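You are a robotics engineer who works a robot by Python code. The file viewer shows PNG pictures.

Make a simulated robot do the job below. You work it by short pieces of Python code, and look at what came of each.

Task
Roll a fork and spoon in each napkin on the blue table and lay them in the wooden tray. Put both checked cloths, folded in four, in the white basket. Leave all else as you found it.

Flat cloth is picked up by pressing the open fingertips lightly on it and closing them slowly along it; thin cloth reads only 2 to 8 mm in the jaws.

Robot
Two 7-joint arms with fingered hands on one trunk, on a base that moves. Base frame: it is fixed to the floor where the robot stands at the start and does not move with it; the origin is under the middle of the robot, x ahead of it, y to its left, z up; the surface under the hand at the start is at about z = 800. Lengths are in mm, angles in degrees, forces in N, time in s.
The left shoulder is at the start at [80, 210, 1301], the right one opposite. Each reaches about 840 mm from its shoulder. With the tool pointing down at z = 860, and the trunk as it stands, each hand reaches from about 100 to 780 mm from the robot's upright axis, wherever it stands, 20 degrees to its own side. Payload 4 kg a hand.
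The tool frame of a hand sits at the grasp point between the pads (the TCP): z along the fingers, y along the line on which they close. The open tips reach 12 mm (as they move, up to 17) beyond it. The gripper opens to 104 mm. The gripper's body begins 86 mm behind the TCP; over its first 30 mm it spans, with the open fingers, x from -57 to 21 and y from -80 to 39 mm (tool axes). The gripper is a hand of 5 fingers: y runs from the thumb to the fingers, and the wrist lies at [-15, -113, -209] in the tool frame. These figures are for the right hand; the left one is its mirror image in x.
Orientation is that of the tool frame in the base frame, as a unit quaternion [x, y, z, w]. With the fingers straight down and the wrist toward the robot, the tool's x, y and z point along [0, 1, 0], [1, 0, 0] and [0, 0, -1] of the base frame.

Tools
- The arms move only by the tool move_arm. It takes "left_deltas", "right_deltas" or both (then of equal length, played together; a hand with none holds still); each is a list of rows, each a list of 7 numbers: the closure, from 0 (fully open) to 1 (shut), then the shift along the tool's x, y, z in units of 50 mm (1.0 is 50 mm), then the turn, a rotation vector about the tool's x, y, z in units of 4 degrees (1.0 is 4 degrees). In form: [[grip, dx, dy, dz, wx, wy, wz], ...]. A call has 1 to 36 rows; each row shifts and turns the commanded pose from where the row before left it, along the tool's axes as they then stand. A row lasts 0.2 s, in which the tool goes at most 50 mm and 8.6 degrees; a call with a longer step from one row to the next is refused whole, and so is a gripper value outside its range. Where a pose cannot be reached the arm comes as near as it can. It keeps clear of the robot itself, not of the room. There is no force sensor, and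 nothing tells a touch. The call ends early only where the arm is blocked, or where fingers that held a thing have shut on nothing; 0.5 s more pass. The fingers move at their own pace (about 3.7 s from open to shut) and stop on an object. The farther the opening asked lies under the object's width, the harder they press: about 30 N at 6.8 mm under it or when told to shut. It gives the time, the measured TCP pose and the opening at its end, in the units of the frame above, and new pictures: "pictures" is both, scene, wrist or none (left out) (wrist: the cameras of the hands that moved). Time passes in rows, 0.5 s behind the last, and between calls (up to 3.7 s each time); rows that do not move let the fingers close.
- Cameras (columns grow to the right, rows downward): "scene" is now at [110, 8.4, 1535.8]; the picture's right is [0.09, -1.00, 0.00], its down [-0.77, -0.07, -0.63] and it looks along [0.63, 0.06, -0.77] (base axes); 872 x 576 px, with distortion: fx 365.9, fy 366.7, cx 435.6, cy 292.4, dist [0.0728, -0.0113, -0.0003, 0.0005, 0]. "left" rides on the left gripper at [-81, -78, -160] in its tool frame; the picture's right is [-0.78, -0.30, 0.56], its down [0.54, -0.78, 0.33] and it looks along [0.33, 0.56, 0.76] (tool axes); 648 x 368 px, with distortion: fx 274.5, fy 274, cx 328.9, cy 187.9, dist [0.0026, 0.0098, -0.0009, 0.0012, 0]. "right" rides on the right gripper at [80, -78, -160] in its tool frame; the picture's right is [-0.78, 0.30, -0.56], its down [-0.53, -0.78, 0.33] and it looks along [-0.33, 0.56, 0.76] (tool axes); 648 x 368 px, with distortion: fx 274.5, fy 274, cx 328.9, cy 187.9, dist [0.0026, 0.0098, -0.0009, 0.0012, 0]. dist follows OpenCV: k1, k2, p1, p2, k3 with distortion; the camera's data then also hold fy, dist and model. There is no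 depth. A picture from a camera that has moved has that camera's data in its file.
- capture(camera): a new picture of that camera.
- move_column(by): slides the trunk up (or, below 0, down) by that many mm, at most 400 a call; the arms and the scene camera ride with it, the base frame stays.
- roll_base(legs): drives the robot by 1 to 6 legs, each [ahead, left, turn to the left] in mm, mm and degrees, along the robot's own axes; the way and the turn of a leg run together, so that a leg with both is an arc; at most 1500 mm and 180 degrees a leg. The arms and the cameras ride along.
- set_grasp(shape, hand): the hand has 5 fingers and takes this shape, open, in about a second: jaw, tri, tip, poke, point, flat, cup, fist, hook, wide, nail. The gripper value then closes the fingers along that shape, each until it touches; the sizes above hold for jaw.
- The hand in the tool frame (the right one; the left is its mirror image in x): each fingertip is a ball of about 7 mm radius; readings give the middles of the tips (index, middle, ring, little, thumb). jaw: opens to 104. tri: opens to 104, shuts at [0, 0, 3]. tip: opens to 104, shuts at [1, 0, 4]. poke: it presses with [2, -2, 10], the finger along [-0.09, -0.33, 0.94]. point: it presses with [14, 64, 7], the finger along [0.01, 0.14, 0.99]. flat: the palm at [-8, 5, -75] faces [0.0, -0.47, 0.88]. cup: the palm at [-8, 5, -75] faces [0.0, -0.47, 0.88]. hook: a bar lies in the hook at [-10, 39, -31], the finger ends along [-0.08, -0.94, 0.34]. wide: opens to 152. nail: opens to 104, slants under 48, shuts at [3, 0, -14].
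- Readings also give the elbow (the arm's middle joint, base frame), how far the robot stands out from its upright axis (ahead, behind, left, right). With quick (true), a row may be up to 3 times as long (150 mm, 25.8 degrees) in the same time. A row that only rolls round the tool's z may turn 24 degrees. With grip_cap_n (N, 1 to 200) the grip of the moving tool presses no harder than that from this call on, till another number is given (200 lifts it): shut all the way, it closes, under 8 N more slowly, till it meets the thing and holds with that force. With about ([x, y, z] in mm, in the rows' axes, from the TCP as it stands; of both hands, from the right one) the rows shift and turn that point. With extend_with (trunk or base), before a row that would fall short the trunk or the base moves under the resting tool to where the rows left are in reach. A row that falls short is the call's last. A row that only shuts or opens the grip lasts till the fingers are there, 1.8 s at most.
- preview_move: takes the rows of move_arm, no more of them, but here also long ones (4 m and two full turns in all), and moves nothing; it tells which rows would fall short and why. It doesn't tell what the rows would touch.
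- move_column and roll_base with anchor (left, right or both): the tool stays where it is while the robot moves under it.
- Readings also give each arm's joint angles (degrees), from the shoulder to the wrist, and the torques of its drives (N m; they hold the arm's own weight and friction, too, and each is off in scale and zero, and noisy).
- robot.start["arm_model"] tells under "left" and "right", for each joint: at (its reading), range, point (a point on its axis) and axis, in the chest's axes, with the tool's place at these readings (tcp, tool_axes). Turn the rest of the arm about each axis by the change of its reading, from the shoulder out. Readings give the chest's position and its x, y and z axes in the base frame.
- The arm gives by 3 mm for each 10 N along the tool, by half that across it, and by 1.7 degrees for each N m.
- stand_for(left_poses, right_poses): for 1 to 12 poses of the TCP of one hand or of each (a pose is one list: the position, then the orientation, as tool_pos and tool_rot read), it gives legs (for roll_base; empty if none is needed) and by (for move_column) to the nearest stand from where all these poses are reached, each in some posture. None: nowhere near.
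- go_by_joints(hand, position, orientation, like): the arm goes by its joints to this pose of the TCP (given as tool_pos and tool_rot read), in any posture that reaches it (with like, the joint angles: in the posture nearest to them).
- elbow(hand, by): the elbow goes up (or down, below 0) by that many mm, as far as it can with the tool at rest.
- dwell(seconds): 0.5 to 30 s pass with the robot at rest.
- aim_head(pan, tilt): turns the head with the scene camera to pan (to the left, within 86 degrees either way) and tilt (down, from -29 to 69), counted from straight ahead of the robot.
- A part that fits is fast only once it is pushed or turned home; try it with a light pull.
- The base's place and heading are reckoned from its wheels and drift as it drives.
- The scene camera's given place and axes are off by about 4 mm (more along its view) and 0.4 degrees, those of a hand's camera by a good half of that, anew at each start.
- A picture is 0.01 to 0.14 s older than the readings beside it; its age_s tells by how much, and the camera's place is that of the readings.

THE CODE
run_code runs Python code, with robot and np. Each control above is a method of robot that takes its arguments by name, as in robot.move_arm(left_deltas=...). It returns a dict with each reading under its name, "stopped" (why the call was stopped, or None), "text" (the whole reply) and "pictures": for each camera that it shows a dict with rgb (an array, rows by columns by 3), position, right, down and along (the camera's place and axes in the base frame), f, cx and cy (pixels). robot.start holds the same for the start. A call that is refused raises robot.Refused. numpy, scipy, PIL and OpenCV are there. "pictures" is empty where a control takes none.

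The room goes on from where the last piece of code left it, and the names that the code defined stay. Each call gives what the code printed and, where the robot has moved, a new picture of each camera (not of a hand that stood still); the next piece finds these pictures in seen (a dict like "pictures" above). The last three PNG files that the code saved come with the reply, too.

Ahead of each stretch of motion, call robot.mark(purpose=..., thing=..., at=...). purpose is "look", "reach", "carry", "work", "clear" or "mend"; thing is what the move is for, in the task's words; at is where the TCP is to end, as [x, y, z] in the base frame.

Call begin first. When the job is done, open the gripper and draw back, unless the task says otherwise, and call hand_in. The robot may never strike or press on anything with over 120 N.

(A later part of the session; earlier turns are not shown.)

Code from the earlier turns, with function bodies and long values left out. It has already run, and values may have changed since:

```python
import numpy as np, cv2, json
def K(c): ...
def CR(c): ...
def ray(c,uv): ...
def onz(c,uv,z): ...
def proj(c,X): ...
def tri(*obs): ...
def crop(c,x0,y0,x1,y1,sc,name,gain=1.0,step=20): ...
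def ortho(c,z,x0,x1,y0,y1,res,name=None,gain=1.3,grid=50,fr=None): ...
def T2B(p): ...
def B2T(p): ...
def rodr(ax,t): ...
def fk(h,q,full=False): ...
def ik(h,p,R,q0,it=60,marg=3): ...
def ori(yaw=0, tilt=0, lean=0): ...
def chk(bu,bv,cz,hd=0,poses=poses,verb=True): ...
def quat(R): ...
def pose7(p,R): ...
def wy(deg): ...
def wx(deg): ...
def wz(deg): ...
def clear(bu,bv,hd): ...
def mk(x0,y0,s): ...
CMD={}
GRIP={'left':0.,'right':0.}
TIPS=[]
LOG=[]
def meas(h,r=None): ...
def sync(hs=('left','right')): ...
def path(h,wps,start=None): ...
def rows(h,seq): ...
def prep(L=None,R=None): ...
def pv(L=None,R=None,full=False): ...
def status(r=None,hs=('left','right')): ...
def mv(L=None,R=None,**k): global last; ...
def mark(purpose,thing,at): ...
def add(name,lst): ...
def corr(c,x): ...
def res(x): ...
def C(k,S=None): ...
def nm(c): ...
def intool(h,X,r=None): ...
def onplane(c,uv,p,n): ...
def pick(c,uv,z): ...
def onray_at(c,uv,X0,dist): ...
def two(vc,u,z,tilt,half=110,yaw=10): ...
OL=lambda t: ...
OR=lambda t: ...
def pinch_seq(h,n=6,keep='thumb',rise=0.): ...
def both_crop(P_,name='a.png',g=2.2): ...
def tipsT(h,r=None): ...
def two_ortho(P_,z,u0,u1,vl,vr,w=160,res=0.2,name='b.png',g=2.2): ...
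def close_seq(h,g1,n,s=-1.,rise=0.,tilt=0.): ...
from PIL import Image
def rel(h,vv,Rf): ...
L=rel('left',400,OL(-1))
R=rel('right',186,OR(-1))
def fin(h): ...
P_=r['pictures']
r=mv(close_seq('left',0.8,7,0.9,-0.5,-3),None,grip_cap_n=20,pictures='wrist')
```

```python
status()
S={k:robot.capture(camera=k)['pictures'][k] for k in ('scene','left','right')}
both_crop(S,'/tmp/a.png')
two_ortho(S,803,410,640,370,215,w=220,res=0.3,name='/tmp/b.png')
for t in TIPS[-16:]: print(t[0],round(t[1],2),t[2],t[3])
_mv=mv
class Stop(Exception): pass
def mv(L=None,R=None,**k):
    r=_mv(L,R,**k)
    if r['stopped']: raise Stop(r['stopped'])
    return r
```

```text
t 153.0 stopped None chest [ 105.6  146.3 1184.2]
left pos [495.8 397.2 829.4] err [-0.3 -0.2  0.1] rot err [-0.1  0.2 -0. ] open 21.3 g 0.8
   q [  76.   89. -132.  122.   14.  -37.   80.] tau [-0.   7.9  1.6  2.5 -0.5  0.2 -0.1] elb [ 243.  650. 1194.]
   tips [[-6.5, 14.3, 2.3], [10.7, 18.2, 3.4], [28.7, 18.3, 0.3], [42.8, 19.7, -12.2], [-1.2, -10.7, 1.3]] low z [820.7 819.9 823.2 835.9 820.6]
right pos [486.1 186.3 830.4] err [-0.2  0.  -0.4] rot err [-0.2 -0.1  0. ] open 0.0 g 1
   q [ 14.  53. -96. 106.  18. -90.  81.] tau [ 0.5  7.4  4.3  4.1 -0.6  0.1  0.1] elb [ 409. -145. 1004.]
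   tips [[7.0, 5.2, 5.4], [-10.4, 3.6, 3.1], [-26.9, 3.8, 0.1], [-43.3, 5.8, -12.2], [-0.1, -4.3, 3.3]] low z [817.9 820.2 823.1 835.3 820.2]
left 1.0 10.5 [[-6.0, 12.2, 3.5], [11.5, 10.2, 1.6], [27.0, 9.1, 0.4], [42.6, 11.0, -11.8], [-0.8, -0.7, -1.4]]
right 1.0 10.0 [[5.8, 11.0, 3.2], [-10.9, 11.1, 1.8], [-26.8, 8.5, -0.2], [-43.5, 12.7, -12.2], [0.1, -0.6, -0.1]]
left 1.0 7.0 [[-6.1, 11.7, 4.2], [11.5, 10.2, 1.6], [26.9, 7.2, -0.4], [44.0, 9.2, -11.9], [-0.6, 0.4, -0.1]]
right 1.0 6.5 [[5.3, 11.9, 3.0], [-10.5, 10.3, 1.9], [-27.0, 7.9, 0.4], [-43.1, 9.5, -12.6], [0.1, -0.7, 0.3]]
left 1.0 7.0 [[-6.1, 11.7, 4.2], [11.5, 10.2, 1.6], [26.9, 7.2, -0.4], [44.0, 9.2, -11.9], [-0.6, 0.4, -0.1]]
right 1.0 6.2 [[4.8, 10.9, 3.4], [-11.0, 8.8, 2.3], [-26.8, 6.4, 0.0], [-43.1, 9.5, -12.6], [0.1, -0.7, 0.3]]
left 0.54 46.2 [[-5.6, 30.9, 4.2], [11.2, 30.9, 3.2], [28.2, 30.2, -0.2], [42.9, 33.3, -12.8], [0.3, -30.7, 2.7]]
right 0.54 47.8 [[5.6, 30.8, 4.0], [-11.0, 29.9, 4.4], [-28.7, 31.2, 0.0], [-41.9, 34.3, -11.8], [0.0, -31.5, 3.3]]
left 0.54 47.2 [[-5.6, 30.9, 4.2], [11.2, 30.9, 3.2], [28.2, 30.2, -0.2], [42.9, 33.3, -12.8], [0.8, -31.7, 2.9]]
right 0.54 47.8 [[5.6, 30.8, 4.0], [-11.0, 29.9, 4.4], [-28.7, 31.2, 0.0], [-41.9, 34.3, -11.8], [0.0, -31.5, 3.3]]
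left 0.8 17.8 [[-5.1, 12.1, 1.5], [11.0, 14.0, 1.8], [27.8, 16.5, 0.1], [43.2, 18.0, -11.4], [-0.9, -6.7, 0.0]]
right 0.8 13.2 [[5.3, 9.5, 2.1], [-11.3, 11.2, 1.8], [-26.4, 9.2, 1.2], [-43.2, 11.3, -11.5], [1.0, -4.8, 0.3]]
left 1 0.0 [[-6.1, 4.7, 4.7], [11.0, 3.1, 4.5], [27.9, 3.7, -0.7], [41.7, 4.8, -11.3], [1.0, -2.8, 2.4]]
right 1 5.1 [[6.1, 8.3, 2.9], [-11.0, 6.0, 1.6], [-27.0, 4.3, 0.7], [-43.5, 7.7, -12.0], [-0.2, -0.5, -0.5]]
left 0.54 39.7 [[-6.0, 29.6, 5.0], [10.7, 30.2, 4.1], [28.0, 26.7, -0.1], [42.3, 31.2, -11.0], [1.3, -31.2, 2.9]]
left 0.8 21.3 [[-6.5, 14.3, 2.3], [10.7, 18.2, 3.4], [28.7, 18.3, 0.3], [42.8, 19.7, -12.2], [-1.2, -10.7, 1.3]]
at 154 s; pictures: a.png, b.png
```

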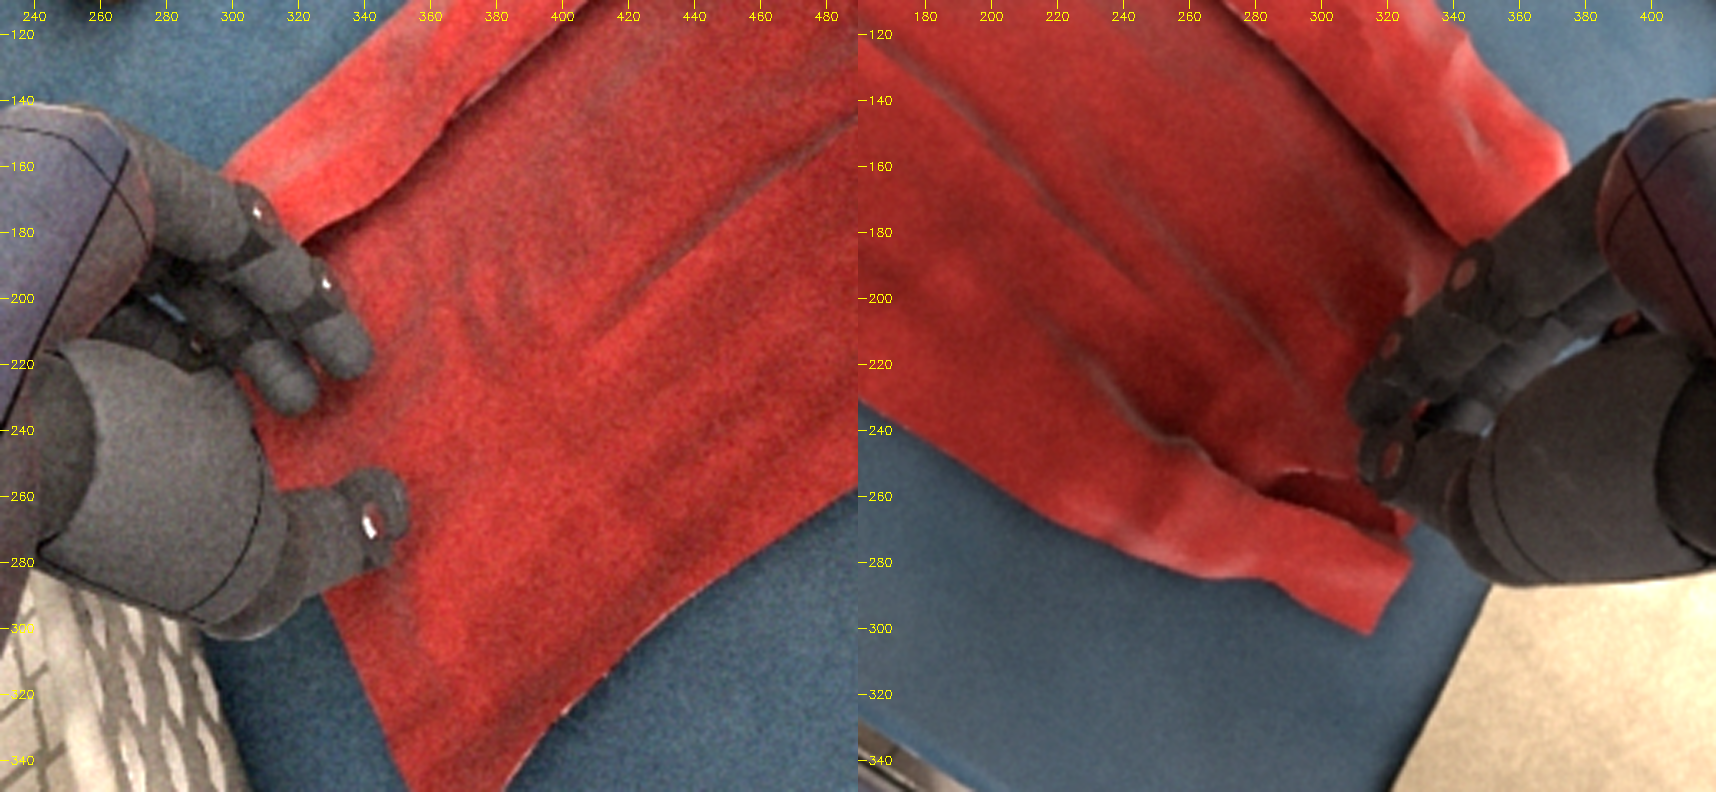

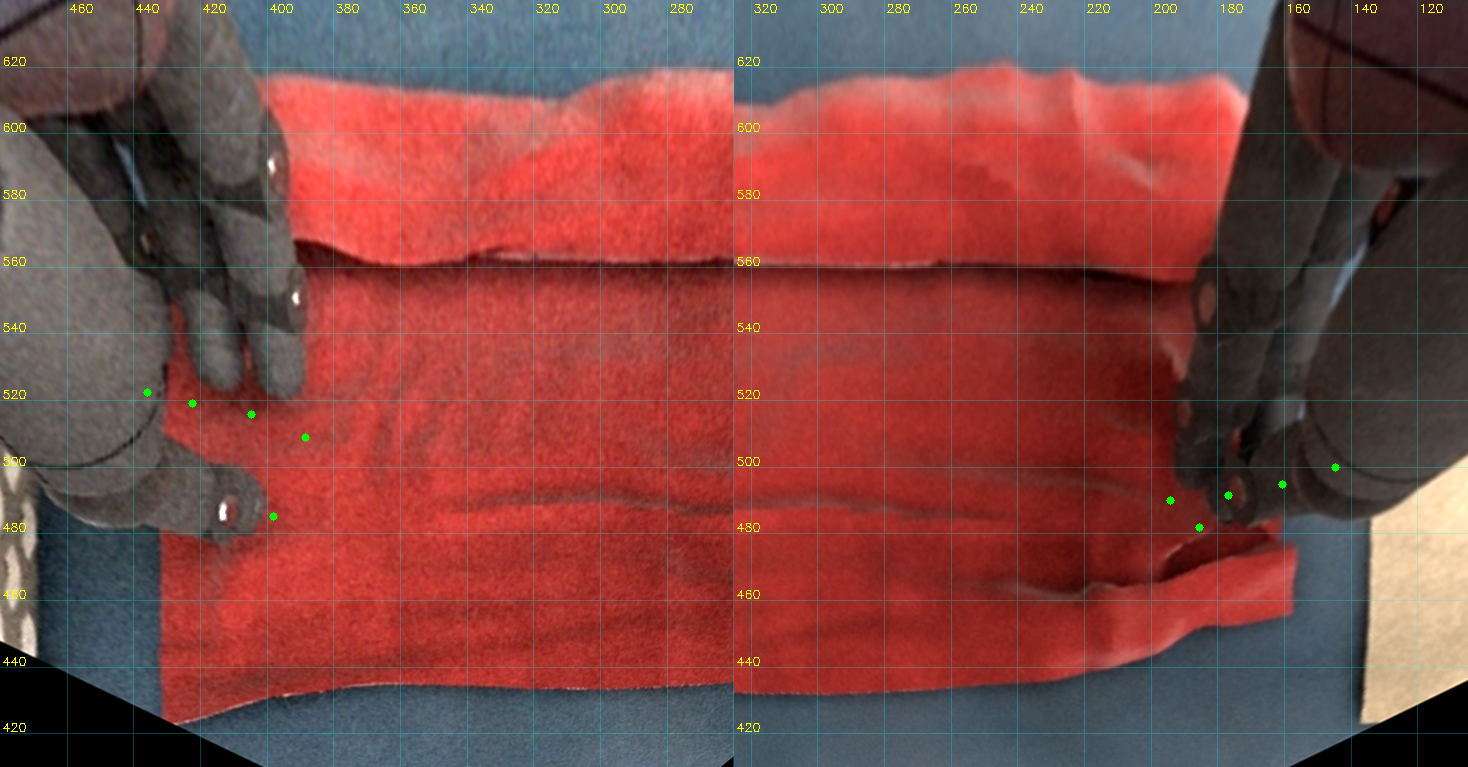

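```python
def pinchT(h,g1,n,s,t_add,dz):
    # thumb-led pinch: hand tips toward the thumb while closing, sinks dz in the first rows
    p,Rm=CMD[h];g0=GRIP[h];w=104*(g1-g0);y=Rm[:,1].copy();y[2]=0;y/=np.linalg.norm(y)
    return [(p+s*y*(w/2)*i/n+[0,0,dz*min(1,i/2)],wy(t_add*i/n)@Rm,g0+(g1-g0)*i/n) for i in range(1,n+1)]
sync(('right',));GRIP['right']=1.
mark('mend','red napkin, near edge',(468,400,809.3))
r=mv([(1,np.array([494,398,829.]),OL(-2.5),0.52),(6,np.array([468,400,824.]),OL(-2.5),0.52),(3,np.array([468,400,809.3]),OL(-2.5),0.52)],
     [(1,np.array([486,186,831.]),OR(1),0.66),(6,np.array([480,186,828.]),OR(-3),0.66),(3,np.array([480,186,809.3]),OR(-3),0.66)],grip_cap_n=20)
mark('work','red napkin, near edge',(488,400,809))
r=mv(pinchT('left',0.8,7,0.8,-6.5,-1.2),pinchT('right',0.84,7,0.6,-6,-1.2),grip_cap_n=20,pictures='wrist')
both_crop(r['pictures'],'/tmp/a.png')
```

```text
NOTE ["left joints allow a turn about the tool's z of: [50.0, -80.0]", "right joints allow a turn about the tool's z of: [40.0, -70.0]"]
t 156.1 stopped None chest [ 103.7  145.7 1184.6]
left pos [467.3 398.8 813. ] err [-0.7 -1.2  3.7] rot err [ 0.1  0.1 -0.4] open 48.1 g 0.52
   q [  82.   85. -136.  124.    7.  -37.   79.] tau [-1.2  7.3  0.1  1.8 -0.  -0.1 -0.1] elb [ 215.  654. 1172.]
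   tips [[-6.1, 32.0, 4.3], [11.0, 32.2, 4.0], [27.5, 31.8, 0.0], [43.3, 35.0, -12.0], [1.1, -31.7, 3.2]] low z [803.  803.4 807.6 819.8 801.5]
right pos [478.7 185.8 813.2] err [-1.3 -0.2  3.9] rot err [0.2 0.1 0. ] open 35.4 g 0.66
   q [  15.   50. -102.  107.    9.  -88.   85.] tau [ 0.6  5.8  1.7  2.4  0.1 -0.3 -0. ] elb [ 400. -147.  994.]
   tips [[6.2, 25.1, 4.4], [-11.3, 23.4, 4.4], [-28.1, 24.7, -0.7], [-42.1, 26.5, -11.8], [-0.4, -24.6, 3.1]] low z [803.  803.  808.3 819.5 801.9]
NOTE ["left joints allow a turn about the tool's z of: [310.0, -100.0]", "right joints allow a turn about the tool's z of: [40.0, -90.0]"]
t 158.0 stopped None chest [ 104.5  146.6 1184. ]
left pos [479.1 398.3 808.3] err [-0.3  0.3  0.2] rot err [ 0.1  0.1 -0. ] open 19.7 g 0.8
   q [  88.   78. -138.  123.   -5.  -37.   80.] tau [-0.4  6.8  1.2  3.1 -0.4  0.2 -0.1] elb [ 185.  651. 1135.]
   tips [[-6.1, 11.6, 2.0], [10.8, 14.9, 1.9], [27.4, 14.3, 0.3], [42.0, 15.7, -12.7], [-3.3, -3.4, -2.4]] low z [800.9 802.  803.9 817.4 803.1]
right pos [486.2 187.3 810.9] err [0.7 0.3 2.8] rot err [-0.  0.  0.] open 14.3 g 0.84
   q [  14.   50. -106.  106.    1.  -89.   89.] tau [ 0.7  5.9  2.5  2.9  0.1 -0.4 -0.1] elb [ 403. -143.  996.]
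   tips [[5.7, 11.6, 3.9], [-10.5, 12.0, 3.2], [-27.2, 9.0, 0.3], [-41.6, 11.0, -12.4], [1.4, -7.6, 0.2]] low z [801.7 802.9 805.7 819.  802.5]
at 158 s; pictures: scene, right, left, a.png
```

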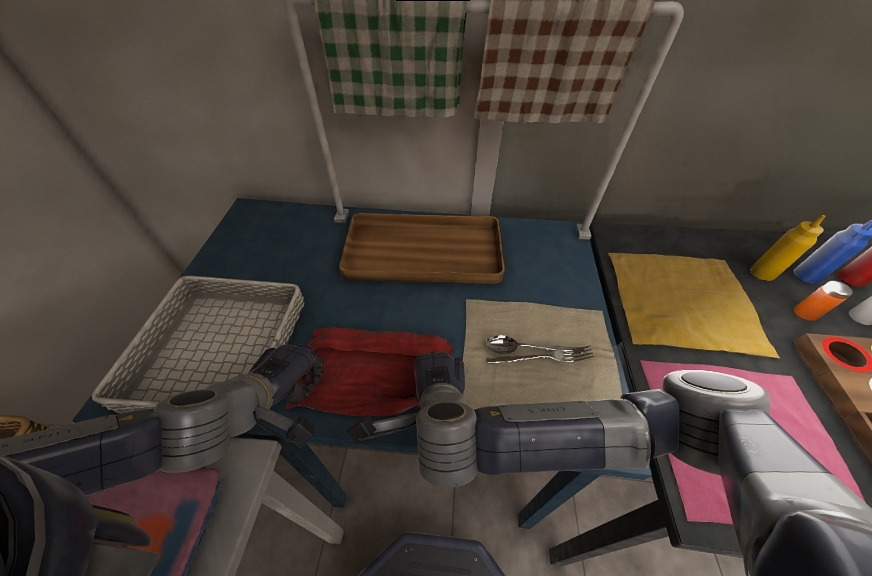

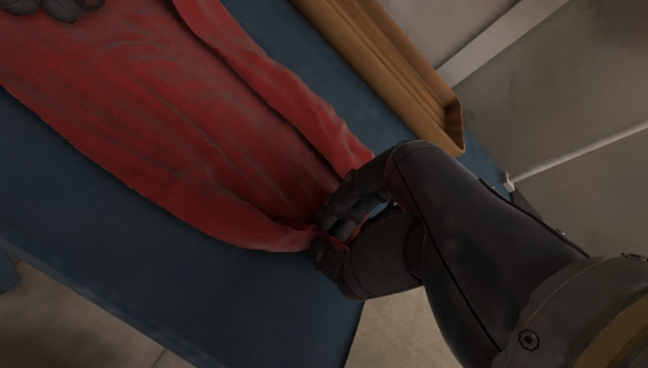

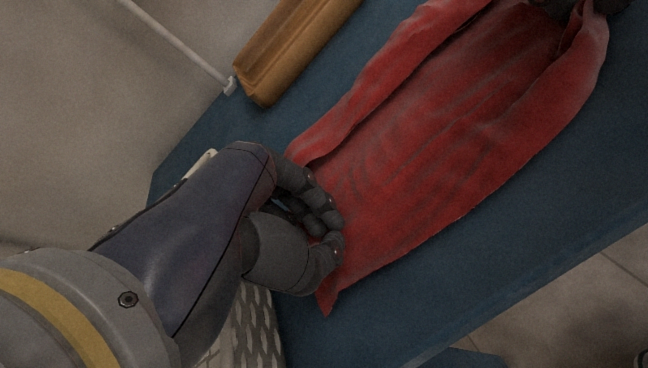

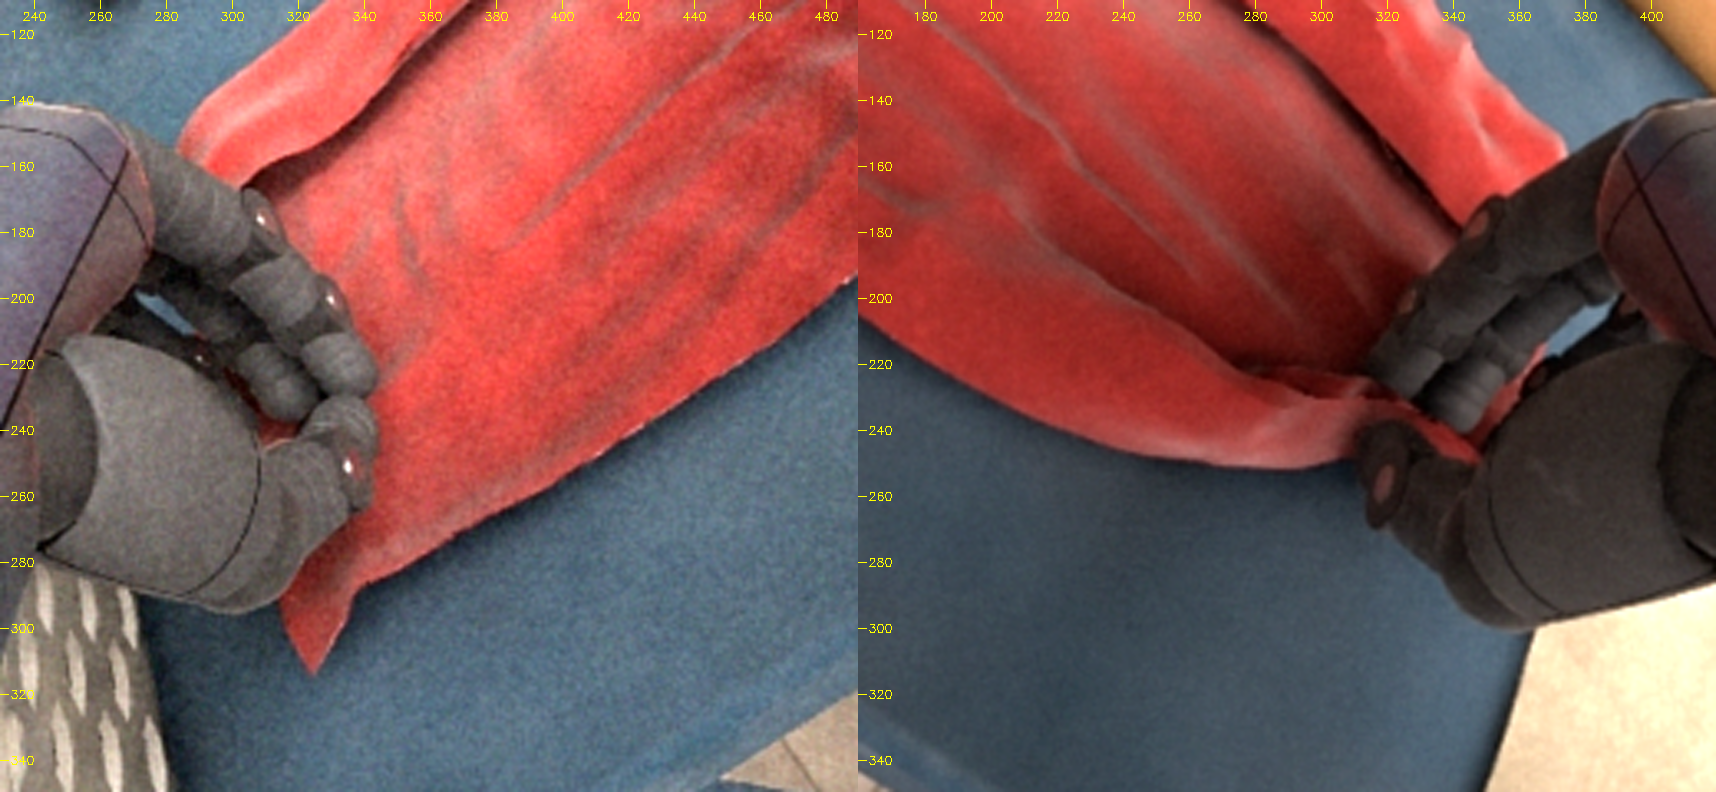

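```python
S={k:robot.capture(camera=k)['pictures'][k] for k in ('scene','left','right')}
two_ortho(S,803,410,640,370,215,w=220,res=0.3,name='/tmp/b.png')
crop(S['left'],260,170,400,330,7,'/tmp/a.png',2.2,step=10)
crop(S['right'],0,0,160,100,7,'/tmp/c.png',2.2,step=10)
print(tipsT('left').round(1),tipsT('right').round(1))
```

```text
[[489.7 390.3 807.9]
 [495.8 406.4 809. ]
 [497.8 422.8 810.9]
 [499.7 436.9 824.4]
 [474.9 395.7 810.1]] [[497.1 194.9 808.7]
 [500.2 179.1 809.9]
 [499.7 162.1 812.7]
 [502.1 148.3 826. ]
 [478.6 187.4 809.5]]
at 160 s; pictures: b.png, a.png, c.png
```

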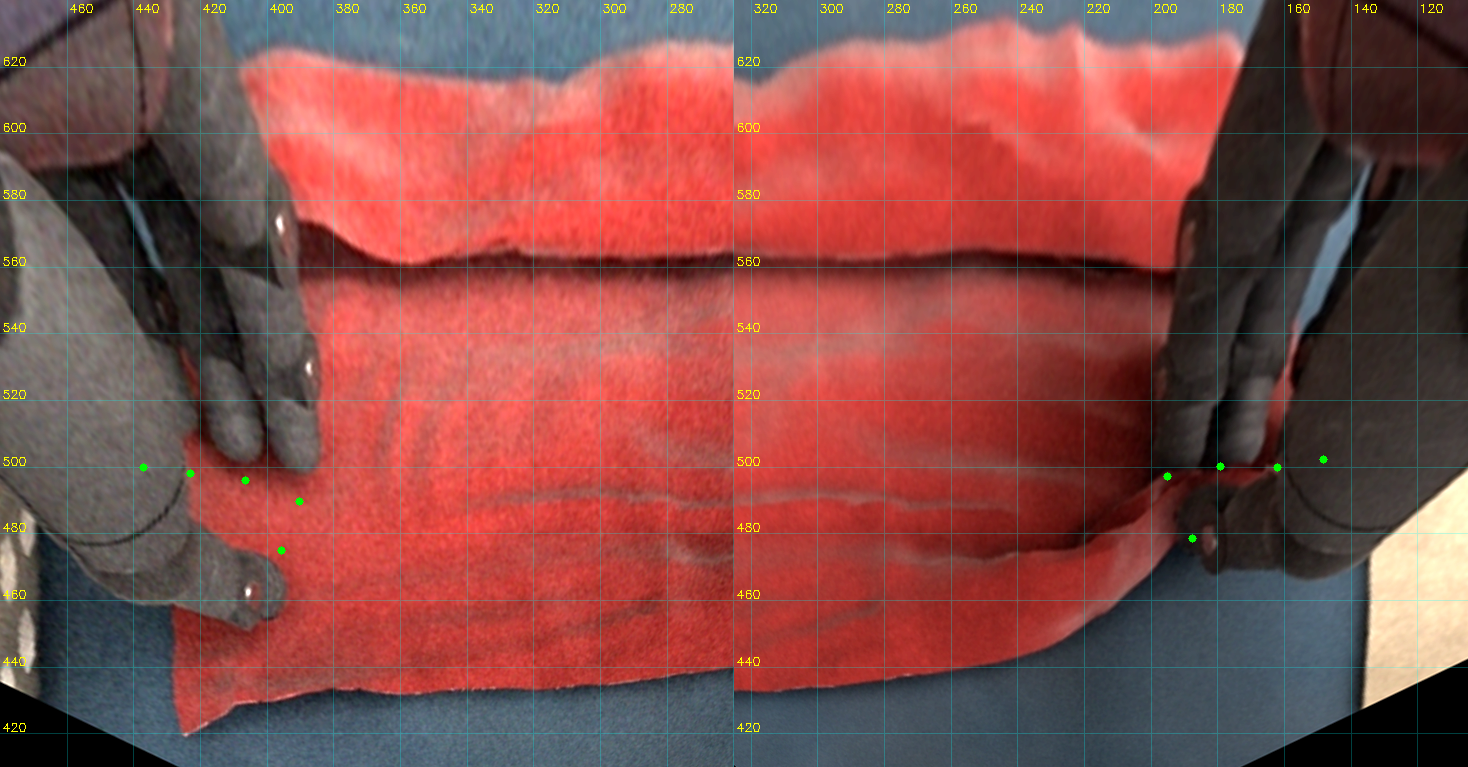

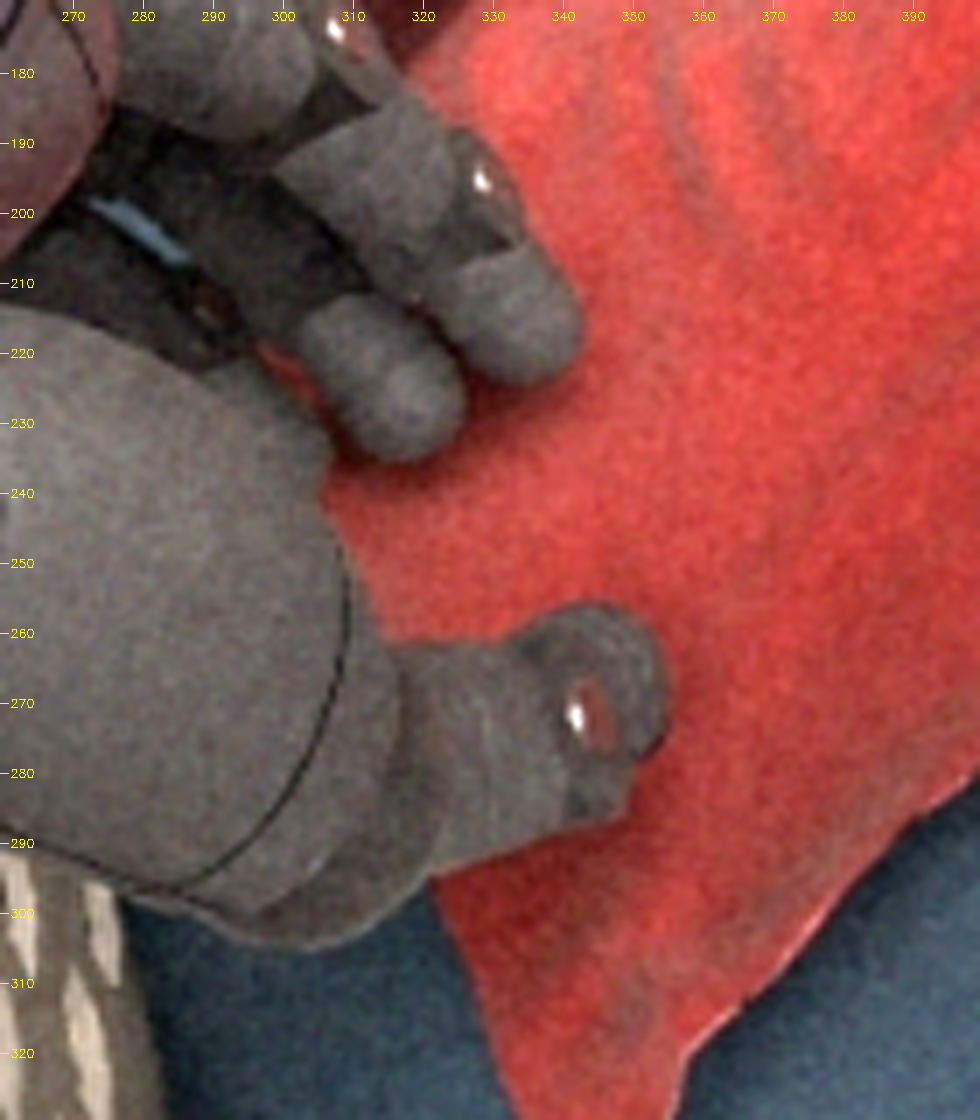

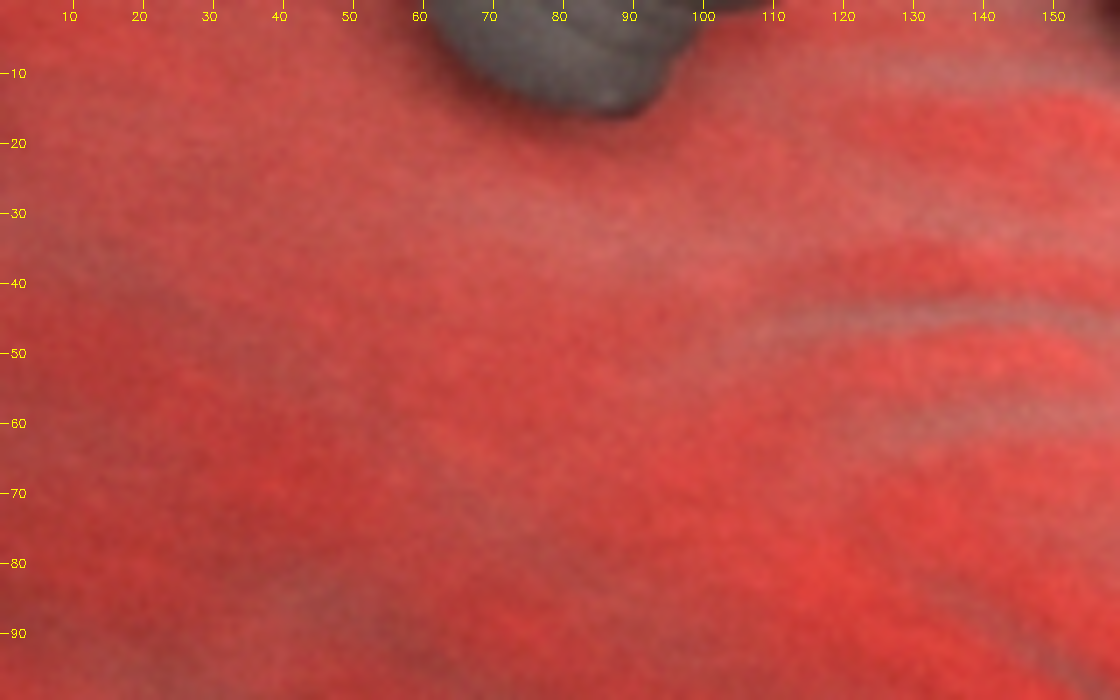

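```python
a=ortho(C('left',r['pictures']),802.5,410,600,280,470,0.25,None,gain=2.2,grid=20,fr=T2B)
b=ortho(C('left',S),802.5,410,600,280,470,0.25,None,gain=2.2,grid=20,fr=T2B)
Image.fromarray(np.hstack([a,b])).save('/tmp/a.png')
r0=robot.capture(camera='left');print({k:v for k,v in r0.items() if k not in('pictures','text')})
for l in LOG[-30:]:
    print(round(l['time'],1),[(h[0],B2T(l[h+'_tool_pos']).round(1).tolist(),l[h+'_opening'],l[h+'_fingertips'][0],l[h+'_fingertips'][4]) for h in('left','right')])
```

```text
{'stopped': None, 'taken': ''}
91.8 [('l', [660.4, 400.1, 889.7], 40.0, [-9.2, 25.8, 2.9], [0.6, -28.5, 3.0]), ('r', [835.2, -87.8, 826.6], 35.4, [1.4, 23.7, -14.5], [1.7, -26.2, -14.6])]
93.1 [('l', [660.4, 400.1, 889.7], 40.0, [-9.2, 25.8, 2.9], [0.6, -28.5, 3.0]), ('r', [836.0, -87.0, 793.1], 35.6, [1.4, 23.7, -14.5], [1.0, -24.7, -14.9])]
94.8 [('l', [660.2, 400.2, 889.8], 40.0, [-9.2, 25.8, 2.9], [0.6, -28.5, 3.0]), ('r', [835.6, -87.3, 793.9], 18.6, [2.8, 15.9, -14.0], [2.9, -16.7, -15.5])]
96.0 [('l', [660.4, 400.2, 889.6], 40.0, [-9.2, 25.8, 2.9], [0.6, -28.5, 3.0]), ('r', [836.2, -87.3, 823.1], 17.6, [2.8, 15.3, -13.7], [2.9, -16.7, -15.5])]
97.9 [('l', [660.3, 400.0, 889.7], 40.0, [-9.2, 25.8, 2.9], [0.6, -28.5, 3.0]), ('r', [823.7, -78.2, 886.5], 17.0, [2.8, 15.3, -13.7], [3.5, -17.6, -14.0])]
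102.6 [('l', [660.3, 400.2, 889.7], 40.0, [-9.2, 25.8, 2.9], [0.6, -28.5, 3.0]), ('r', [590.8, -51.3, 803.2], 17.3, [3.2, 16.1, -13.0], [2.2, -17.0, -14.4])]
104.3 [('l', [660.3, 400.2, 889.7], 40.0, [-9.2, 25.8, 2.9], [0.6, -28.5, 3.0]), ('r', [591.2, -51.5, 801.3], 37.3, [3.0, 26.3, -12.5], [2.2, -26.8, -15.2])]
106.2 [('l', [660.3, 400.0, 889.8], 40.0, [-9.2, 25.8, 2.9], [0.6, -28.5, 3.0]), ('r', [639.8, -95.0, 885.6], 37.3, [3.0, 26.3, -12.5], [2.2, -26.8, -15.2])]
112.9 [('l', [677.6, 405.6, 813.3], 29.2, [-9.1, 21.8, 3.6], [0.5, -23.4, 2.9]), ('r', [675.4, 181.8, 813.2], 28.9, [9.1, 22.0, 3.7], [-0.1, -22.6, 3.6])]
115.1 [('l', [661.7, 408.4, 812.1], 0.0, [-10.0, 4.1, 3.7], [-0.5, 1.9, 0.6]), ('r', [659.0, 178.8, 812.2], 0.0, [9.0, 2.7, 3.8], [0.9, -1.5, 3.6])]
117.0 [('l', [657.1, 407.5, 829.9], 0.0, [-10.5, 4.4, 5.2], [-0.8, 2.1, -4.0]), ('r', [654.9, 178.9, 830.5], 0.0, [9.8, 4.7, 4.0], [0.1, -3.4, 1.9])]
118.2 [('l', [654.8, 404.1, 850.4], 19.4, [-8.8, 16.1, 4.5], [1.4, -16.6, 2.4]), ('r', [653.2, 180.8, 850.1], 15.4, [9.5, 14.8, 4.2], [0.5, -17.6, 2.6])]
123.6 [('l', [670.5, 396.4, 812.6], 41.6, [-6.0, 27.6, 3.4], [0.0, -28.5, 3.4]), ('r', [665.7, 185.8, 813.1], 41.0, [6.7, 26.9, 4.1], [-0.2, -28.3, 2.9])]
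125.1 [('l', [660.3, 398.4, 812.0], 23.8, [-6.0, 17.1, 3.5], [-0.1, -15.2, 2.8]), ('r', [655.5, 184.6, 812.0], 24.3, [6.4, 18.1, 3.1], [0.2, -15.7, 1.9])]
126.0 [('l', [660.6, 398.4, 812.0], 22.1, [-6.0, 16.3, 4.0], [-0.5, -16.3, 2.1]), ('r', [656.2, 184.2, 811.5], 19.2, [6.1, 17.1, 4.0], [0.1, -12.4, 1.7])]
127.1 [('l', [654.6, 399.4, 810.5], 8.6, [-7.2, 10.4, 2.6], [0.1, 1.9, -3.1]), ('r', [650.7, 182.5, 810.2], 10.8, [6.3, 8.2, 2.1], [-0.3, 4.7, -4.2])]
129.4 [('l', [651.3, 399.5, 830.5], 0.0, [-7.3, 5.5, 5.6], [1.9, -4.5, 3.3]), ('r', [646.0, 182.7, 830.1], 0.0, [6.8, 4.0, 5.6], [-1.8, -5.4, 3.8])]
132.8 [('l', [660.6, 397.2, 812.4], 46.2, [-5.3, 30.2, 4.1], [1.0, -32.5, 3.1]), ('r', [655.8, 185.8, 812.4], 46.4, [5.9, 31.5, 3.8], [-1.3, -31.9, 3.1])]
134.7 [('l', [652.3, 398.8, 810.9], 19.2, [-6.5, 13.4, 3.0], [-1.1, -5.0, -1.0]), ('r', [646.7, 184.4, 810.2], 19.7, [5.7, 11.6, 1.7], [1.2, -1.0, -3.1])]
136.5 [('l', [645.8, 400.0, 811.7], 10.5, [-6.0, 12.2, 3.5], [-0.8, -0.7, -1.4]), ('r', [641.2, 183.5, 811.6], 10.0, [5.8, 11.0, 3.2], [0.1, -0.6, -0.1])]
138.1 [('l', [642.9, 400.4, 826.7], 7.0, [-6.1, 11.7, 4.2], [-0.6, 0.4, -0.1]), ('r', [638.2, 183.2, 826.8], 6.5, [5.3, 11.9, 3.0], [0.1, -0.7, 0.3])]
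141.0 [('l', [560.9, 404.1, 831.3], 7.0, [-6.1, 11.7, 4.2], [-0.6, 0.4, -0.1]), ('r', [561.6, 180.2, 832.3], 6.2, [4.8, 10.9, 3.4], [0.1, -0.7, 0.3])]
144.5 [('l', [478.4, 400.0, 838.6], 46.2, [-5.6, 30.9, 4.2], [0.3, -30.7, 2.7]), ('r', [476.8, 186.2, 838.3], 47.8, [5.6, 30.8, 4.0], [0.0, -31.5, 3.3])]
145.7 [('l', [480.8, 399.3, 812.3], 47.2, [-5.6, 30.9, 4.2], [0.8, -31.7, 2.9]), ('r', [476.6, 186.1, 812.2], 47.8, [5.6, 30.8, 4.0], [0.0, -31.5, 3.3])]
147.6 [('l', [482.1, 399.8, 810.4], 17.8, [-5.1, 12.1, 1.5], [-0.9, -6.7, 0.0]), ('r', [478.6, 186.2, 810.7], 13.2, [5.3, 9.5, 2.1], [1.0, -4.8, 0.3])]
150.1 [('l', [490.5, 399.7, 831.2], 0.0, [-6.1, 4.7, 4.7], [1.0, -2.8, 2.4]), ('r', [486.2, 186.3, 830.7], 5.1, [6.1, 8.3, 2.9], [-0.2, -0.5, -0.5])]
151.0 [('l', [484.1, 399.6, 829.8], 39.7, [-6.0, 29.6, 5.0], [1.3, -31.2, 2.9]), ('r', [485.9, 186.4, 830.6], 0.0, [5.6, 6.2, 4.3], [-0.7, -2.2, 1.1])]
153.0 [('l', [495.8, 397.2, 829.4], 21.3, [-6.5, 14.3, 2.3], [-1.2, -10.7, 1.3]), ('r', [486.1, 186.3, 830.4], 0.0, [7.0, 5.2, 5.4], [-0.1, -4.3, 3.3])]
156.1 [('l', [467.3, 398.8, 813.0], 48.1, [-6.1, 32.0, 4.3], [1.1, -31.7, 3.2]), ('r', [478.7, 185.8, 813.2], 35.4, [6.2, 25.1, 4.4], [-0.4, -24.6, 3.1])]
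158.0 [('l', [479.1, 398.3, 808.3], 19.7, [-6.1, 11.6, 2.0], [-3.3, -3.4, -2.4]), ('r', [486.2, 187.3, 810.9], 14.3, [5.7, 11.6, 3.9], [1.4, -7.6, 0.2])]
at 160 s; pictures: a.png
```

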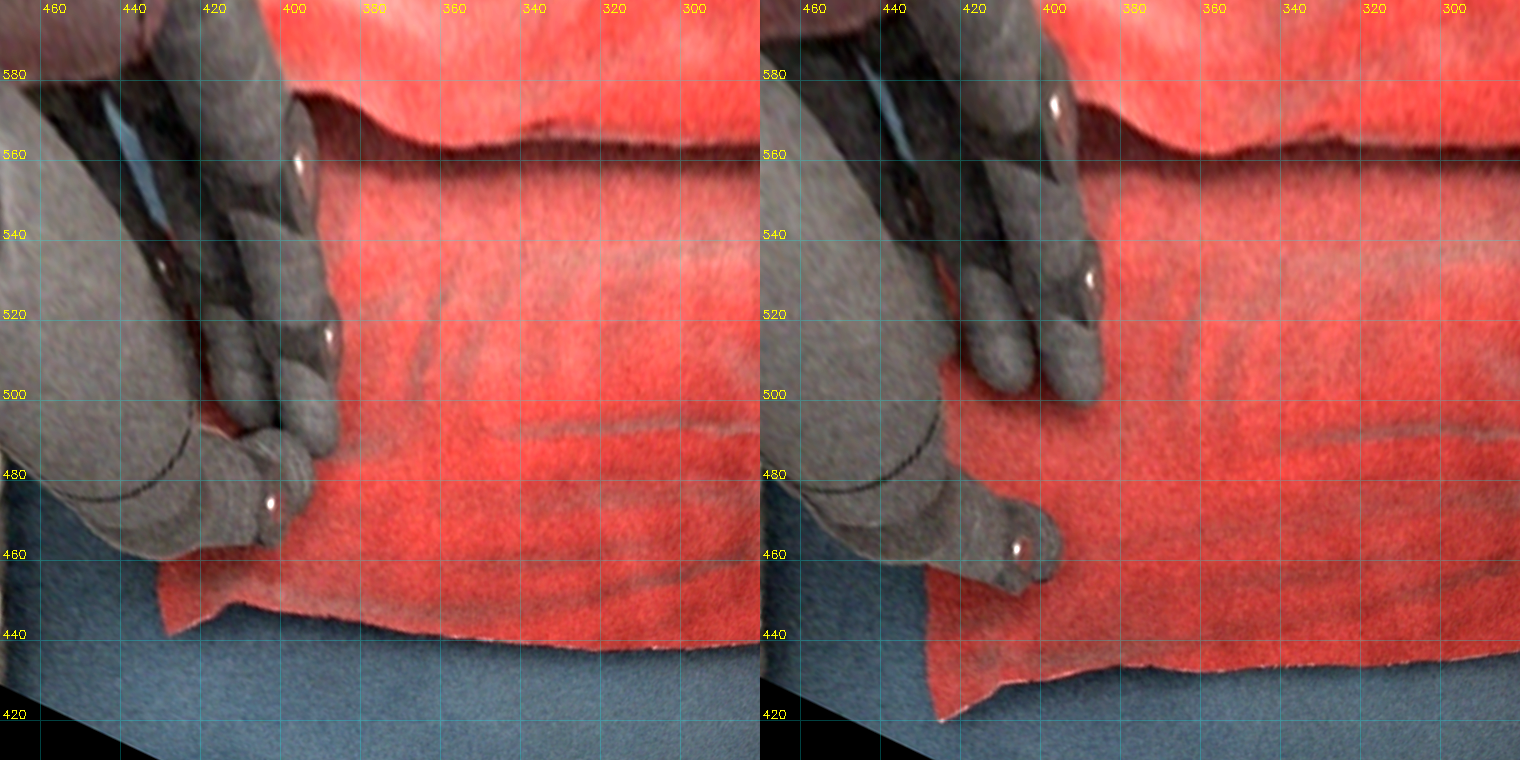

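```python
def pinchM(h,g1,n=10,t_add=-7,dz=-3.2,s0=-0.5,s1=0.7):
    # fingers lead first (to raise a ridge), then the thumb; steady press
    p,Rm=CMD[h];g0=GRIP[h];w=104*(g1-g0);y=Rm[:,1].copy();y[2]=0;y/=np.linalg.norm(y);out=[];d=0
    for i in range(1,n+1):
        f=i/n;d+=(s0 if f<=0.5 else s1)*w/2/n
        out.append((p+y*d+[0,0,dz*min(1,f/0.35)],wy(t_add*np.interp(f,[0,0.35,1],[0,0.43,1]))@Rm,g0+(g1-g0)*f))
    return out
mark('mend','red napkin, near edge',(471,400,809.5))
sR=close_seq('right',1,4,0.,2.0,-1);sR=sR+[sR[-1]]*6
r=mv([(2,np.array([478,399,819.]),OL(-7),0.8),(1,np.array([477,399,821.]),OL(-6),0.42),(4,np.array([471,399,821.]),OL(-2),0.42),(3,np.array([471,399,809.5]),OL(-2),0.42)],sR,grip_cap_n=15)
mark('work','red napkin, near edge',(473,400,809))
r=mv(pinchM('left',0.8),None,grip_cap_n=20,pictures='wrist');r1=r
s=close_seq('left',1,4,0.,2.5,0);s=s+[s[-1]]*2
r=mv(s,None,grip_cap_n=15,pictures='wrist')
S={k:robot.capture(camera=k)['pictures'][k] for k in ('left','right')}
both_crop(S,'/tmp/a.png')
a=ortho(C('left',r1['pictures']),802.5,410,600,280,470,0.25,None,gain=2.2,grid=20,fr=T2B)
b=ortho(C('left',S),802.5,410,600,280,470,0.25,None,gain=2.2,grid=20,fr=T2B)
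Image.fromarray(np.hstack([a,b])).save('/tmp/b.png');status()
```

```text
NOTE ["left joints allow a turn about the tool's z of: [40.0, -80.0]", "right joints allow a turn about the tool's z of: [40.0, -90.0]"]
t 162.2 stopped None chest [ 104.6  145.8 1184.2]
left pos [470.9 397.7 812.8] err [-0.1 -1.3  3.3] rot err [-0.2  0.3 -0.2] open 61.6 g 0.42
   q [  80.   86. -136.  123.    9.  -37.   79.] tau [-1.1  7.5  0.4  1.5 -0.1 -0.1 -0.1] elb [ 223.  653. 1176.]
   tips [[-6.1, 36.2, 4.1], [11.3, 37.3, 4.8], [27.3, 36.6, 0.0], [43.0, 39.8, -11.6], [1.2, -39.5, 2.5]] low z [802.8 802.1 807.  818.7 802.1]
right pos [485.1 186.8 811. ] err [-0.5 -0.2  0.9] rot err [0.3 0.  0. ] open 6.8 g 1.0
   q [  14.   50. -108.  107.   -0.  -89.   90.] tau [ 0.4  6.2  3.5  4.  -0.5 -0.2 -0. ] elb [ 402. -143.  995.]
   tips [[6.5, 9.9, 3.7], [-10.8, 10.1, 5.2], [-27.0, 5.0, -0.3], [-42.8, 6.9, -11.7], [2.1, -4.1, 0.0]] low z [801.9 800.9 805.8 817.8 803.2]
NOTE ["left joints allow a turn about the tool's z of: [310.0, -100.0]"]
t 164.7 stopped None chest [ 104.8  145.9 1184.3]
left pos [473.6 398.4 808.6] err [ 0.7 -0.2  2.3] rot err [-0.2 -0.1 -0.5] open 16.5 g 0.8
   q [  90.   78. -138.  123.   -7.  -36.   79.] tau [-0.4  7.4  0.4  2.9 -0.1 -0.2 -0.2] elb [ 174.  651. 1135.]
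   tips [[-5.7, 13.3, 1.6], [10.3, 14.4, 2.9], [27.8, 12.9, -0.2], [42.2, 15.1, -12.5], [-2.3, -1.6, -0.9]] low z [802.  801.2 804.5 817.3 802.2]
NOTE ["left joints allow a turn about the tool's z of: [100.0, -100.0]"]
t 166.6 stopped None chest [ 104.8  146.1 1184.2]
left pos [472.9 398.8 809.6] err [-0.   0.2  0.8] rot err [-0.  -0.  -0.3] open 9.2 g 1.0
   q [  90.   78. -138.  124.   -7.  -36.   79.] tau [-0.4  7.1  1.   3.7 -0.3  0.1 -0.1] elb [ 174.  651. 1136.]
   tips [[-6.3, 12.0, 2.6], [10.8, 10.6, 1.8], [27.7, 8.3, 0.2], [43.7, 8.7, -12.1], [-1.7, -0.9, -0.2]] low z [801.7 802.8 804.4 817.1 802.6]
t 166.6 stopped None chest [ 104.8  146.1 1184.2]
left pos [472.9 398.8 809.6] err [-0.   0.2  0.8] rot err [-0.  -0.  -0.3] open 9.2 g 1.0
   q [  90.   78. -138.  124.   -7.  -36.   79.] tau [-0.4  7.1  1.   3.7 -0.3  0.1 -0.1] elb [ 174.  651. 1136.]
   tips [[-6.3, 12.0, 2.6], [10.8, 10.6, 1.8], [27.7, 8.3, 0.2], [43.7, 8.7, -12.1], [-1.7, -0.9, -0.2]] low z [801.7 802.8 804.4 817.1 802.6]
right pos [485.1 186.9 811. ] err [-0.4 -0.   0.9] rot err [0.2 0.1 0.1] open 6.8 g 1.0
   q [  14.   50. -108.  107.   -0.  -89.   90.] tau [ 0.4  6.2  3.6  3.8 -0.6 -0.1  0.1] elb [ 402. -143.  995.]
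   tips [[6.5, 9.9, 3.7], [-10.8, 10.1, 5.2], [-27.0, 5.0, -0.3], [-42.8, 6.9, -11.7], [1.9, -3.9, 0.4]] low z [801.9 800.9 805.9 817.8 802.9]
at 167 s; pictures: scene, right, left, a.png, b.png
```

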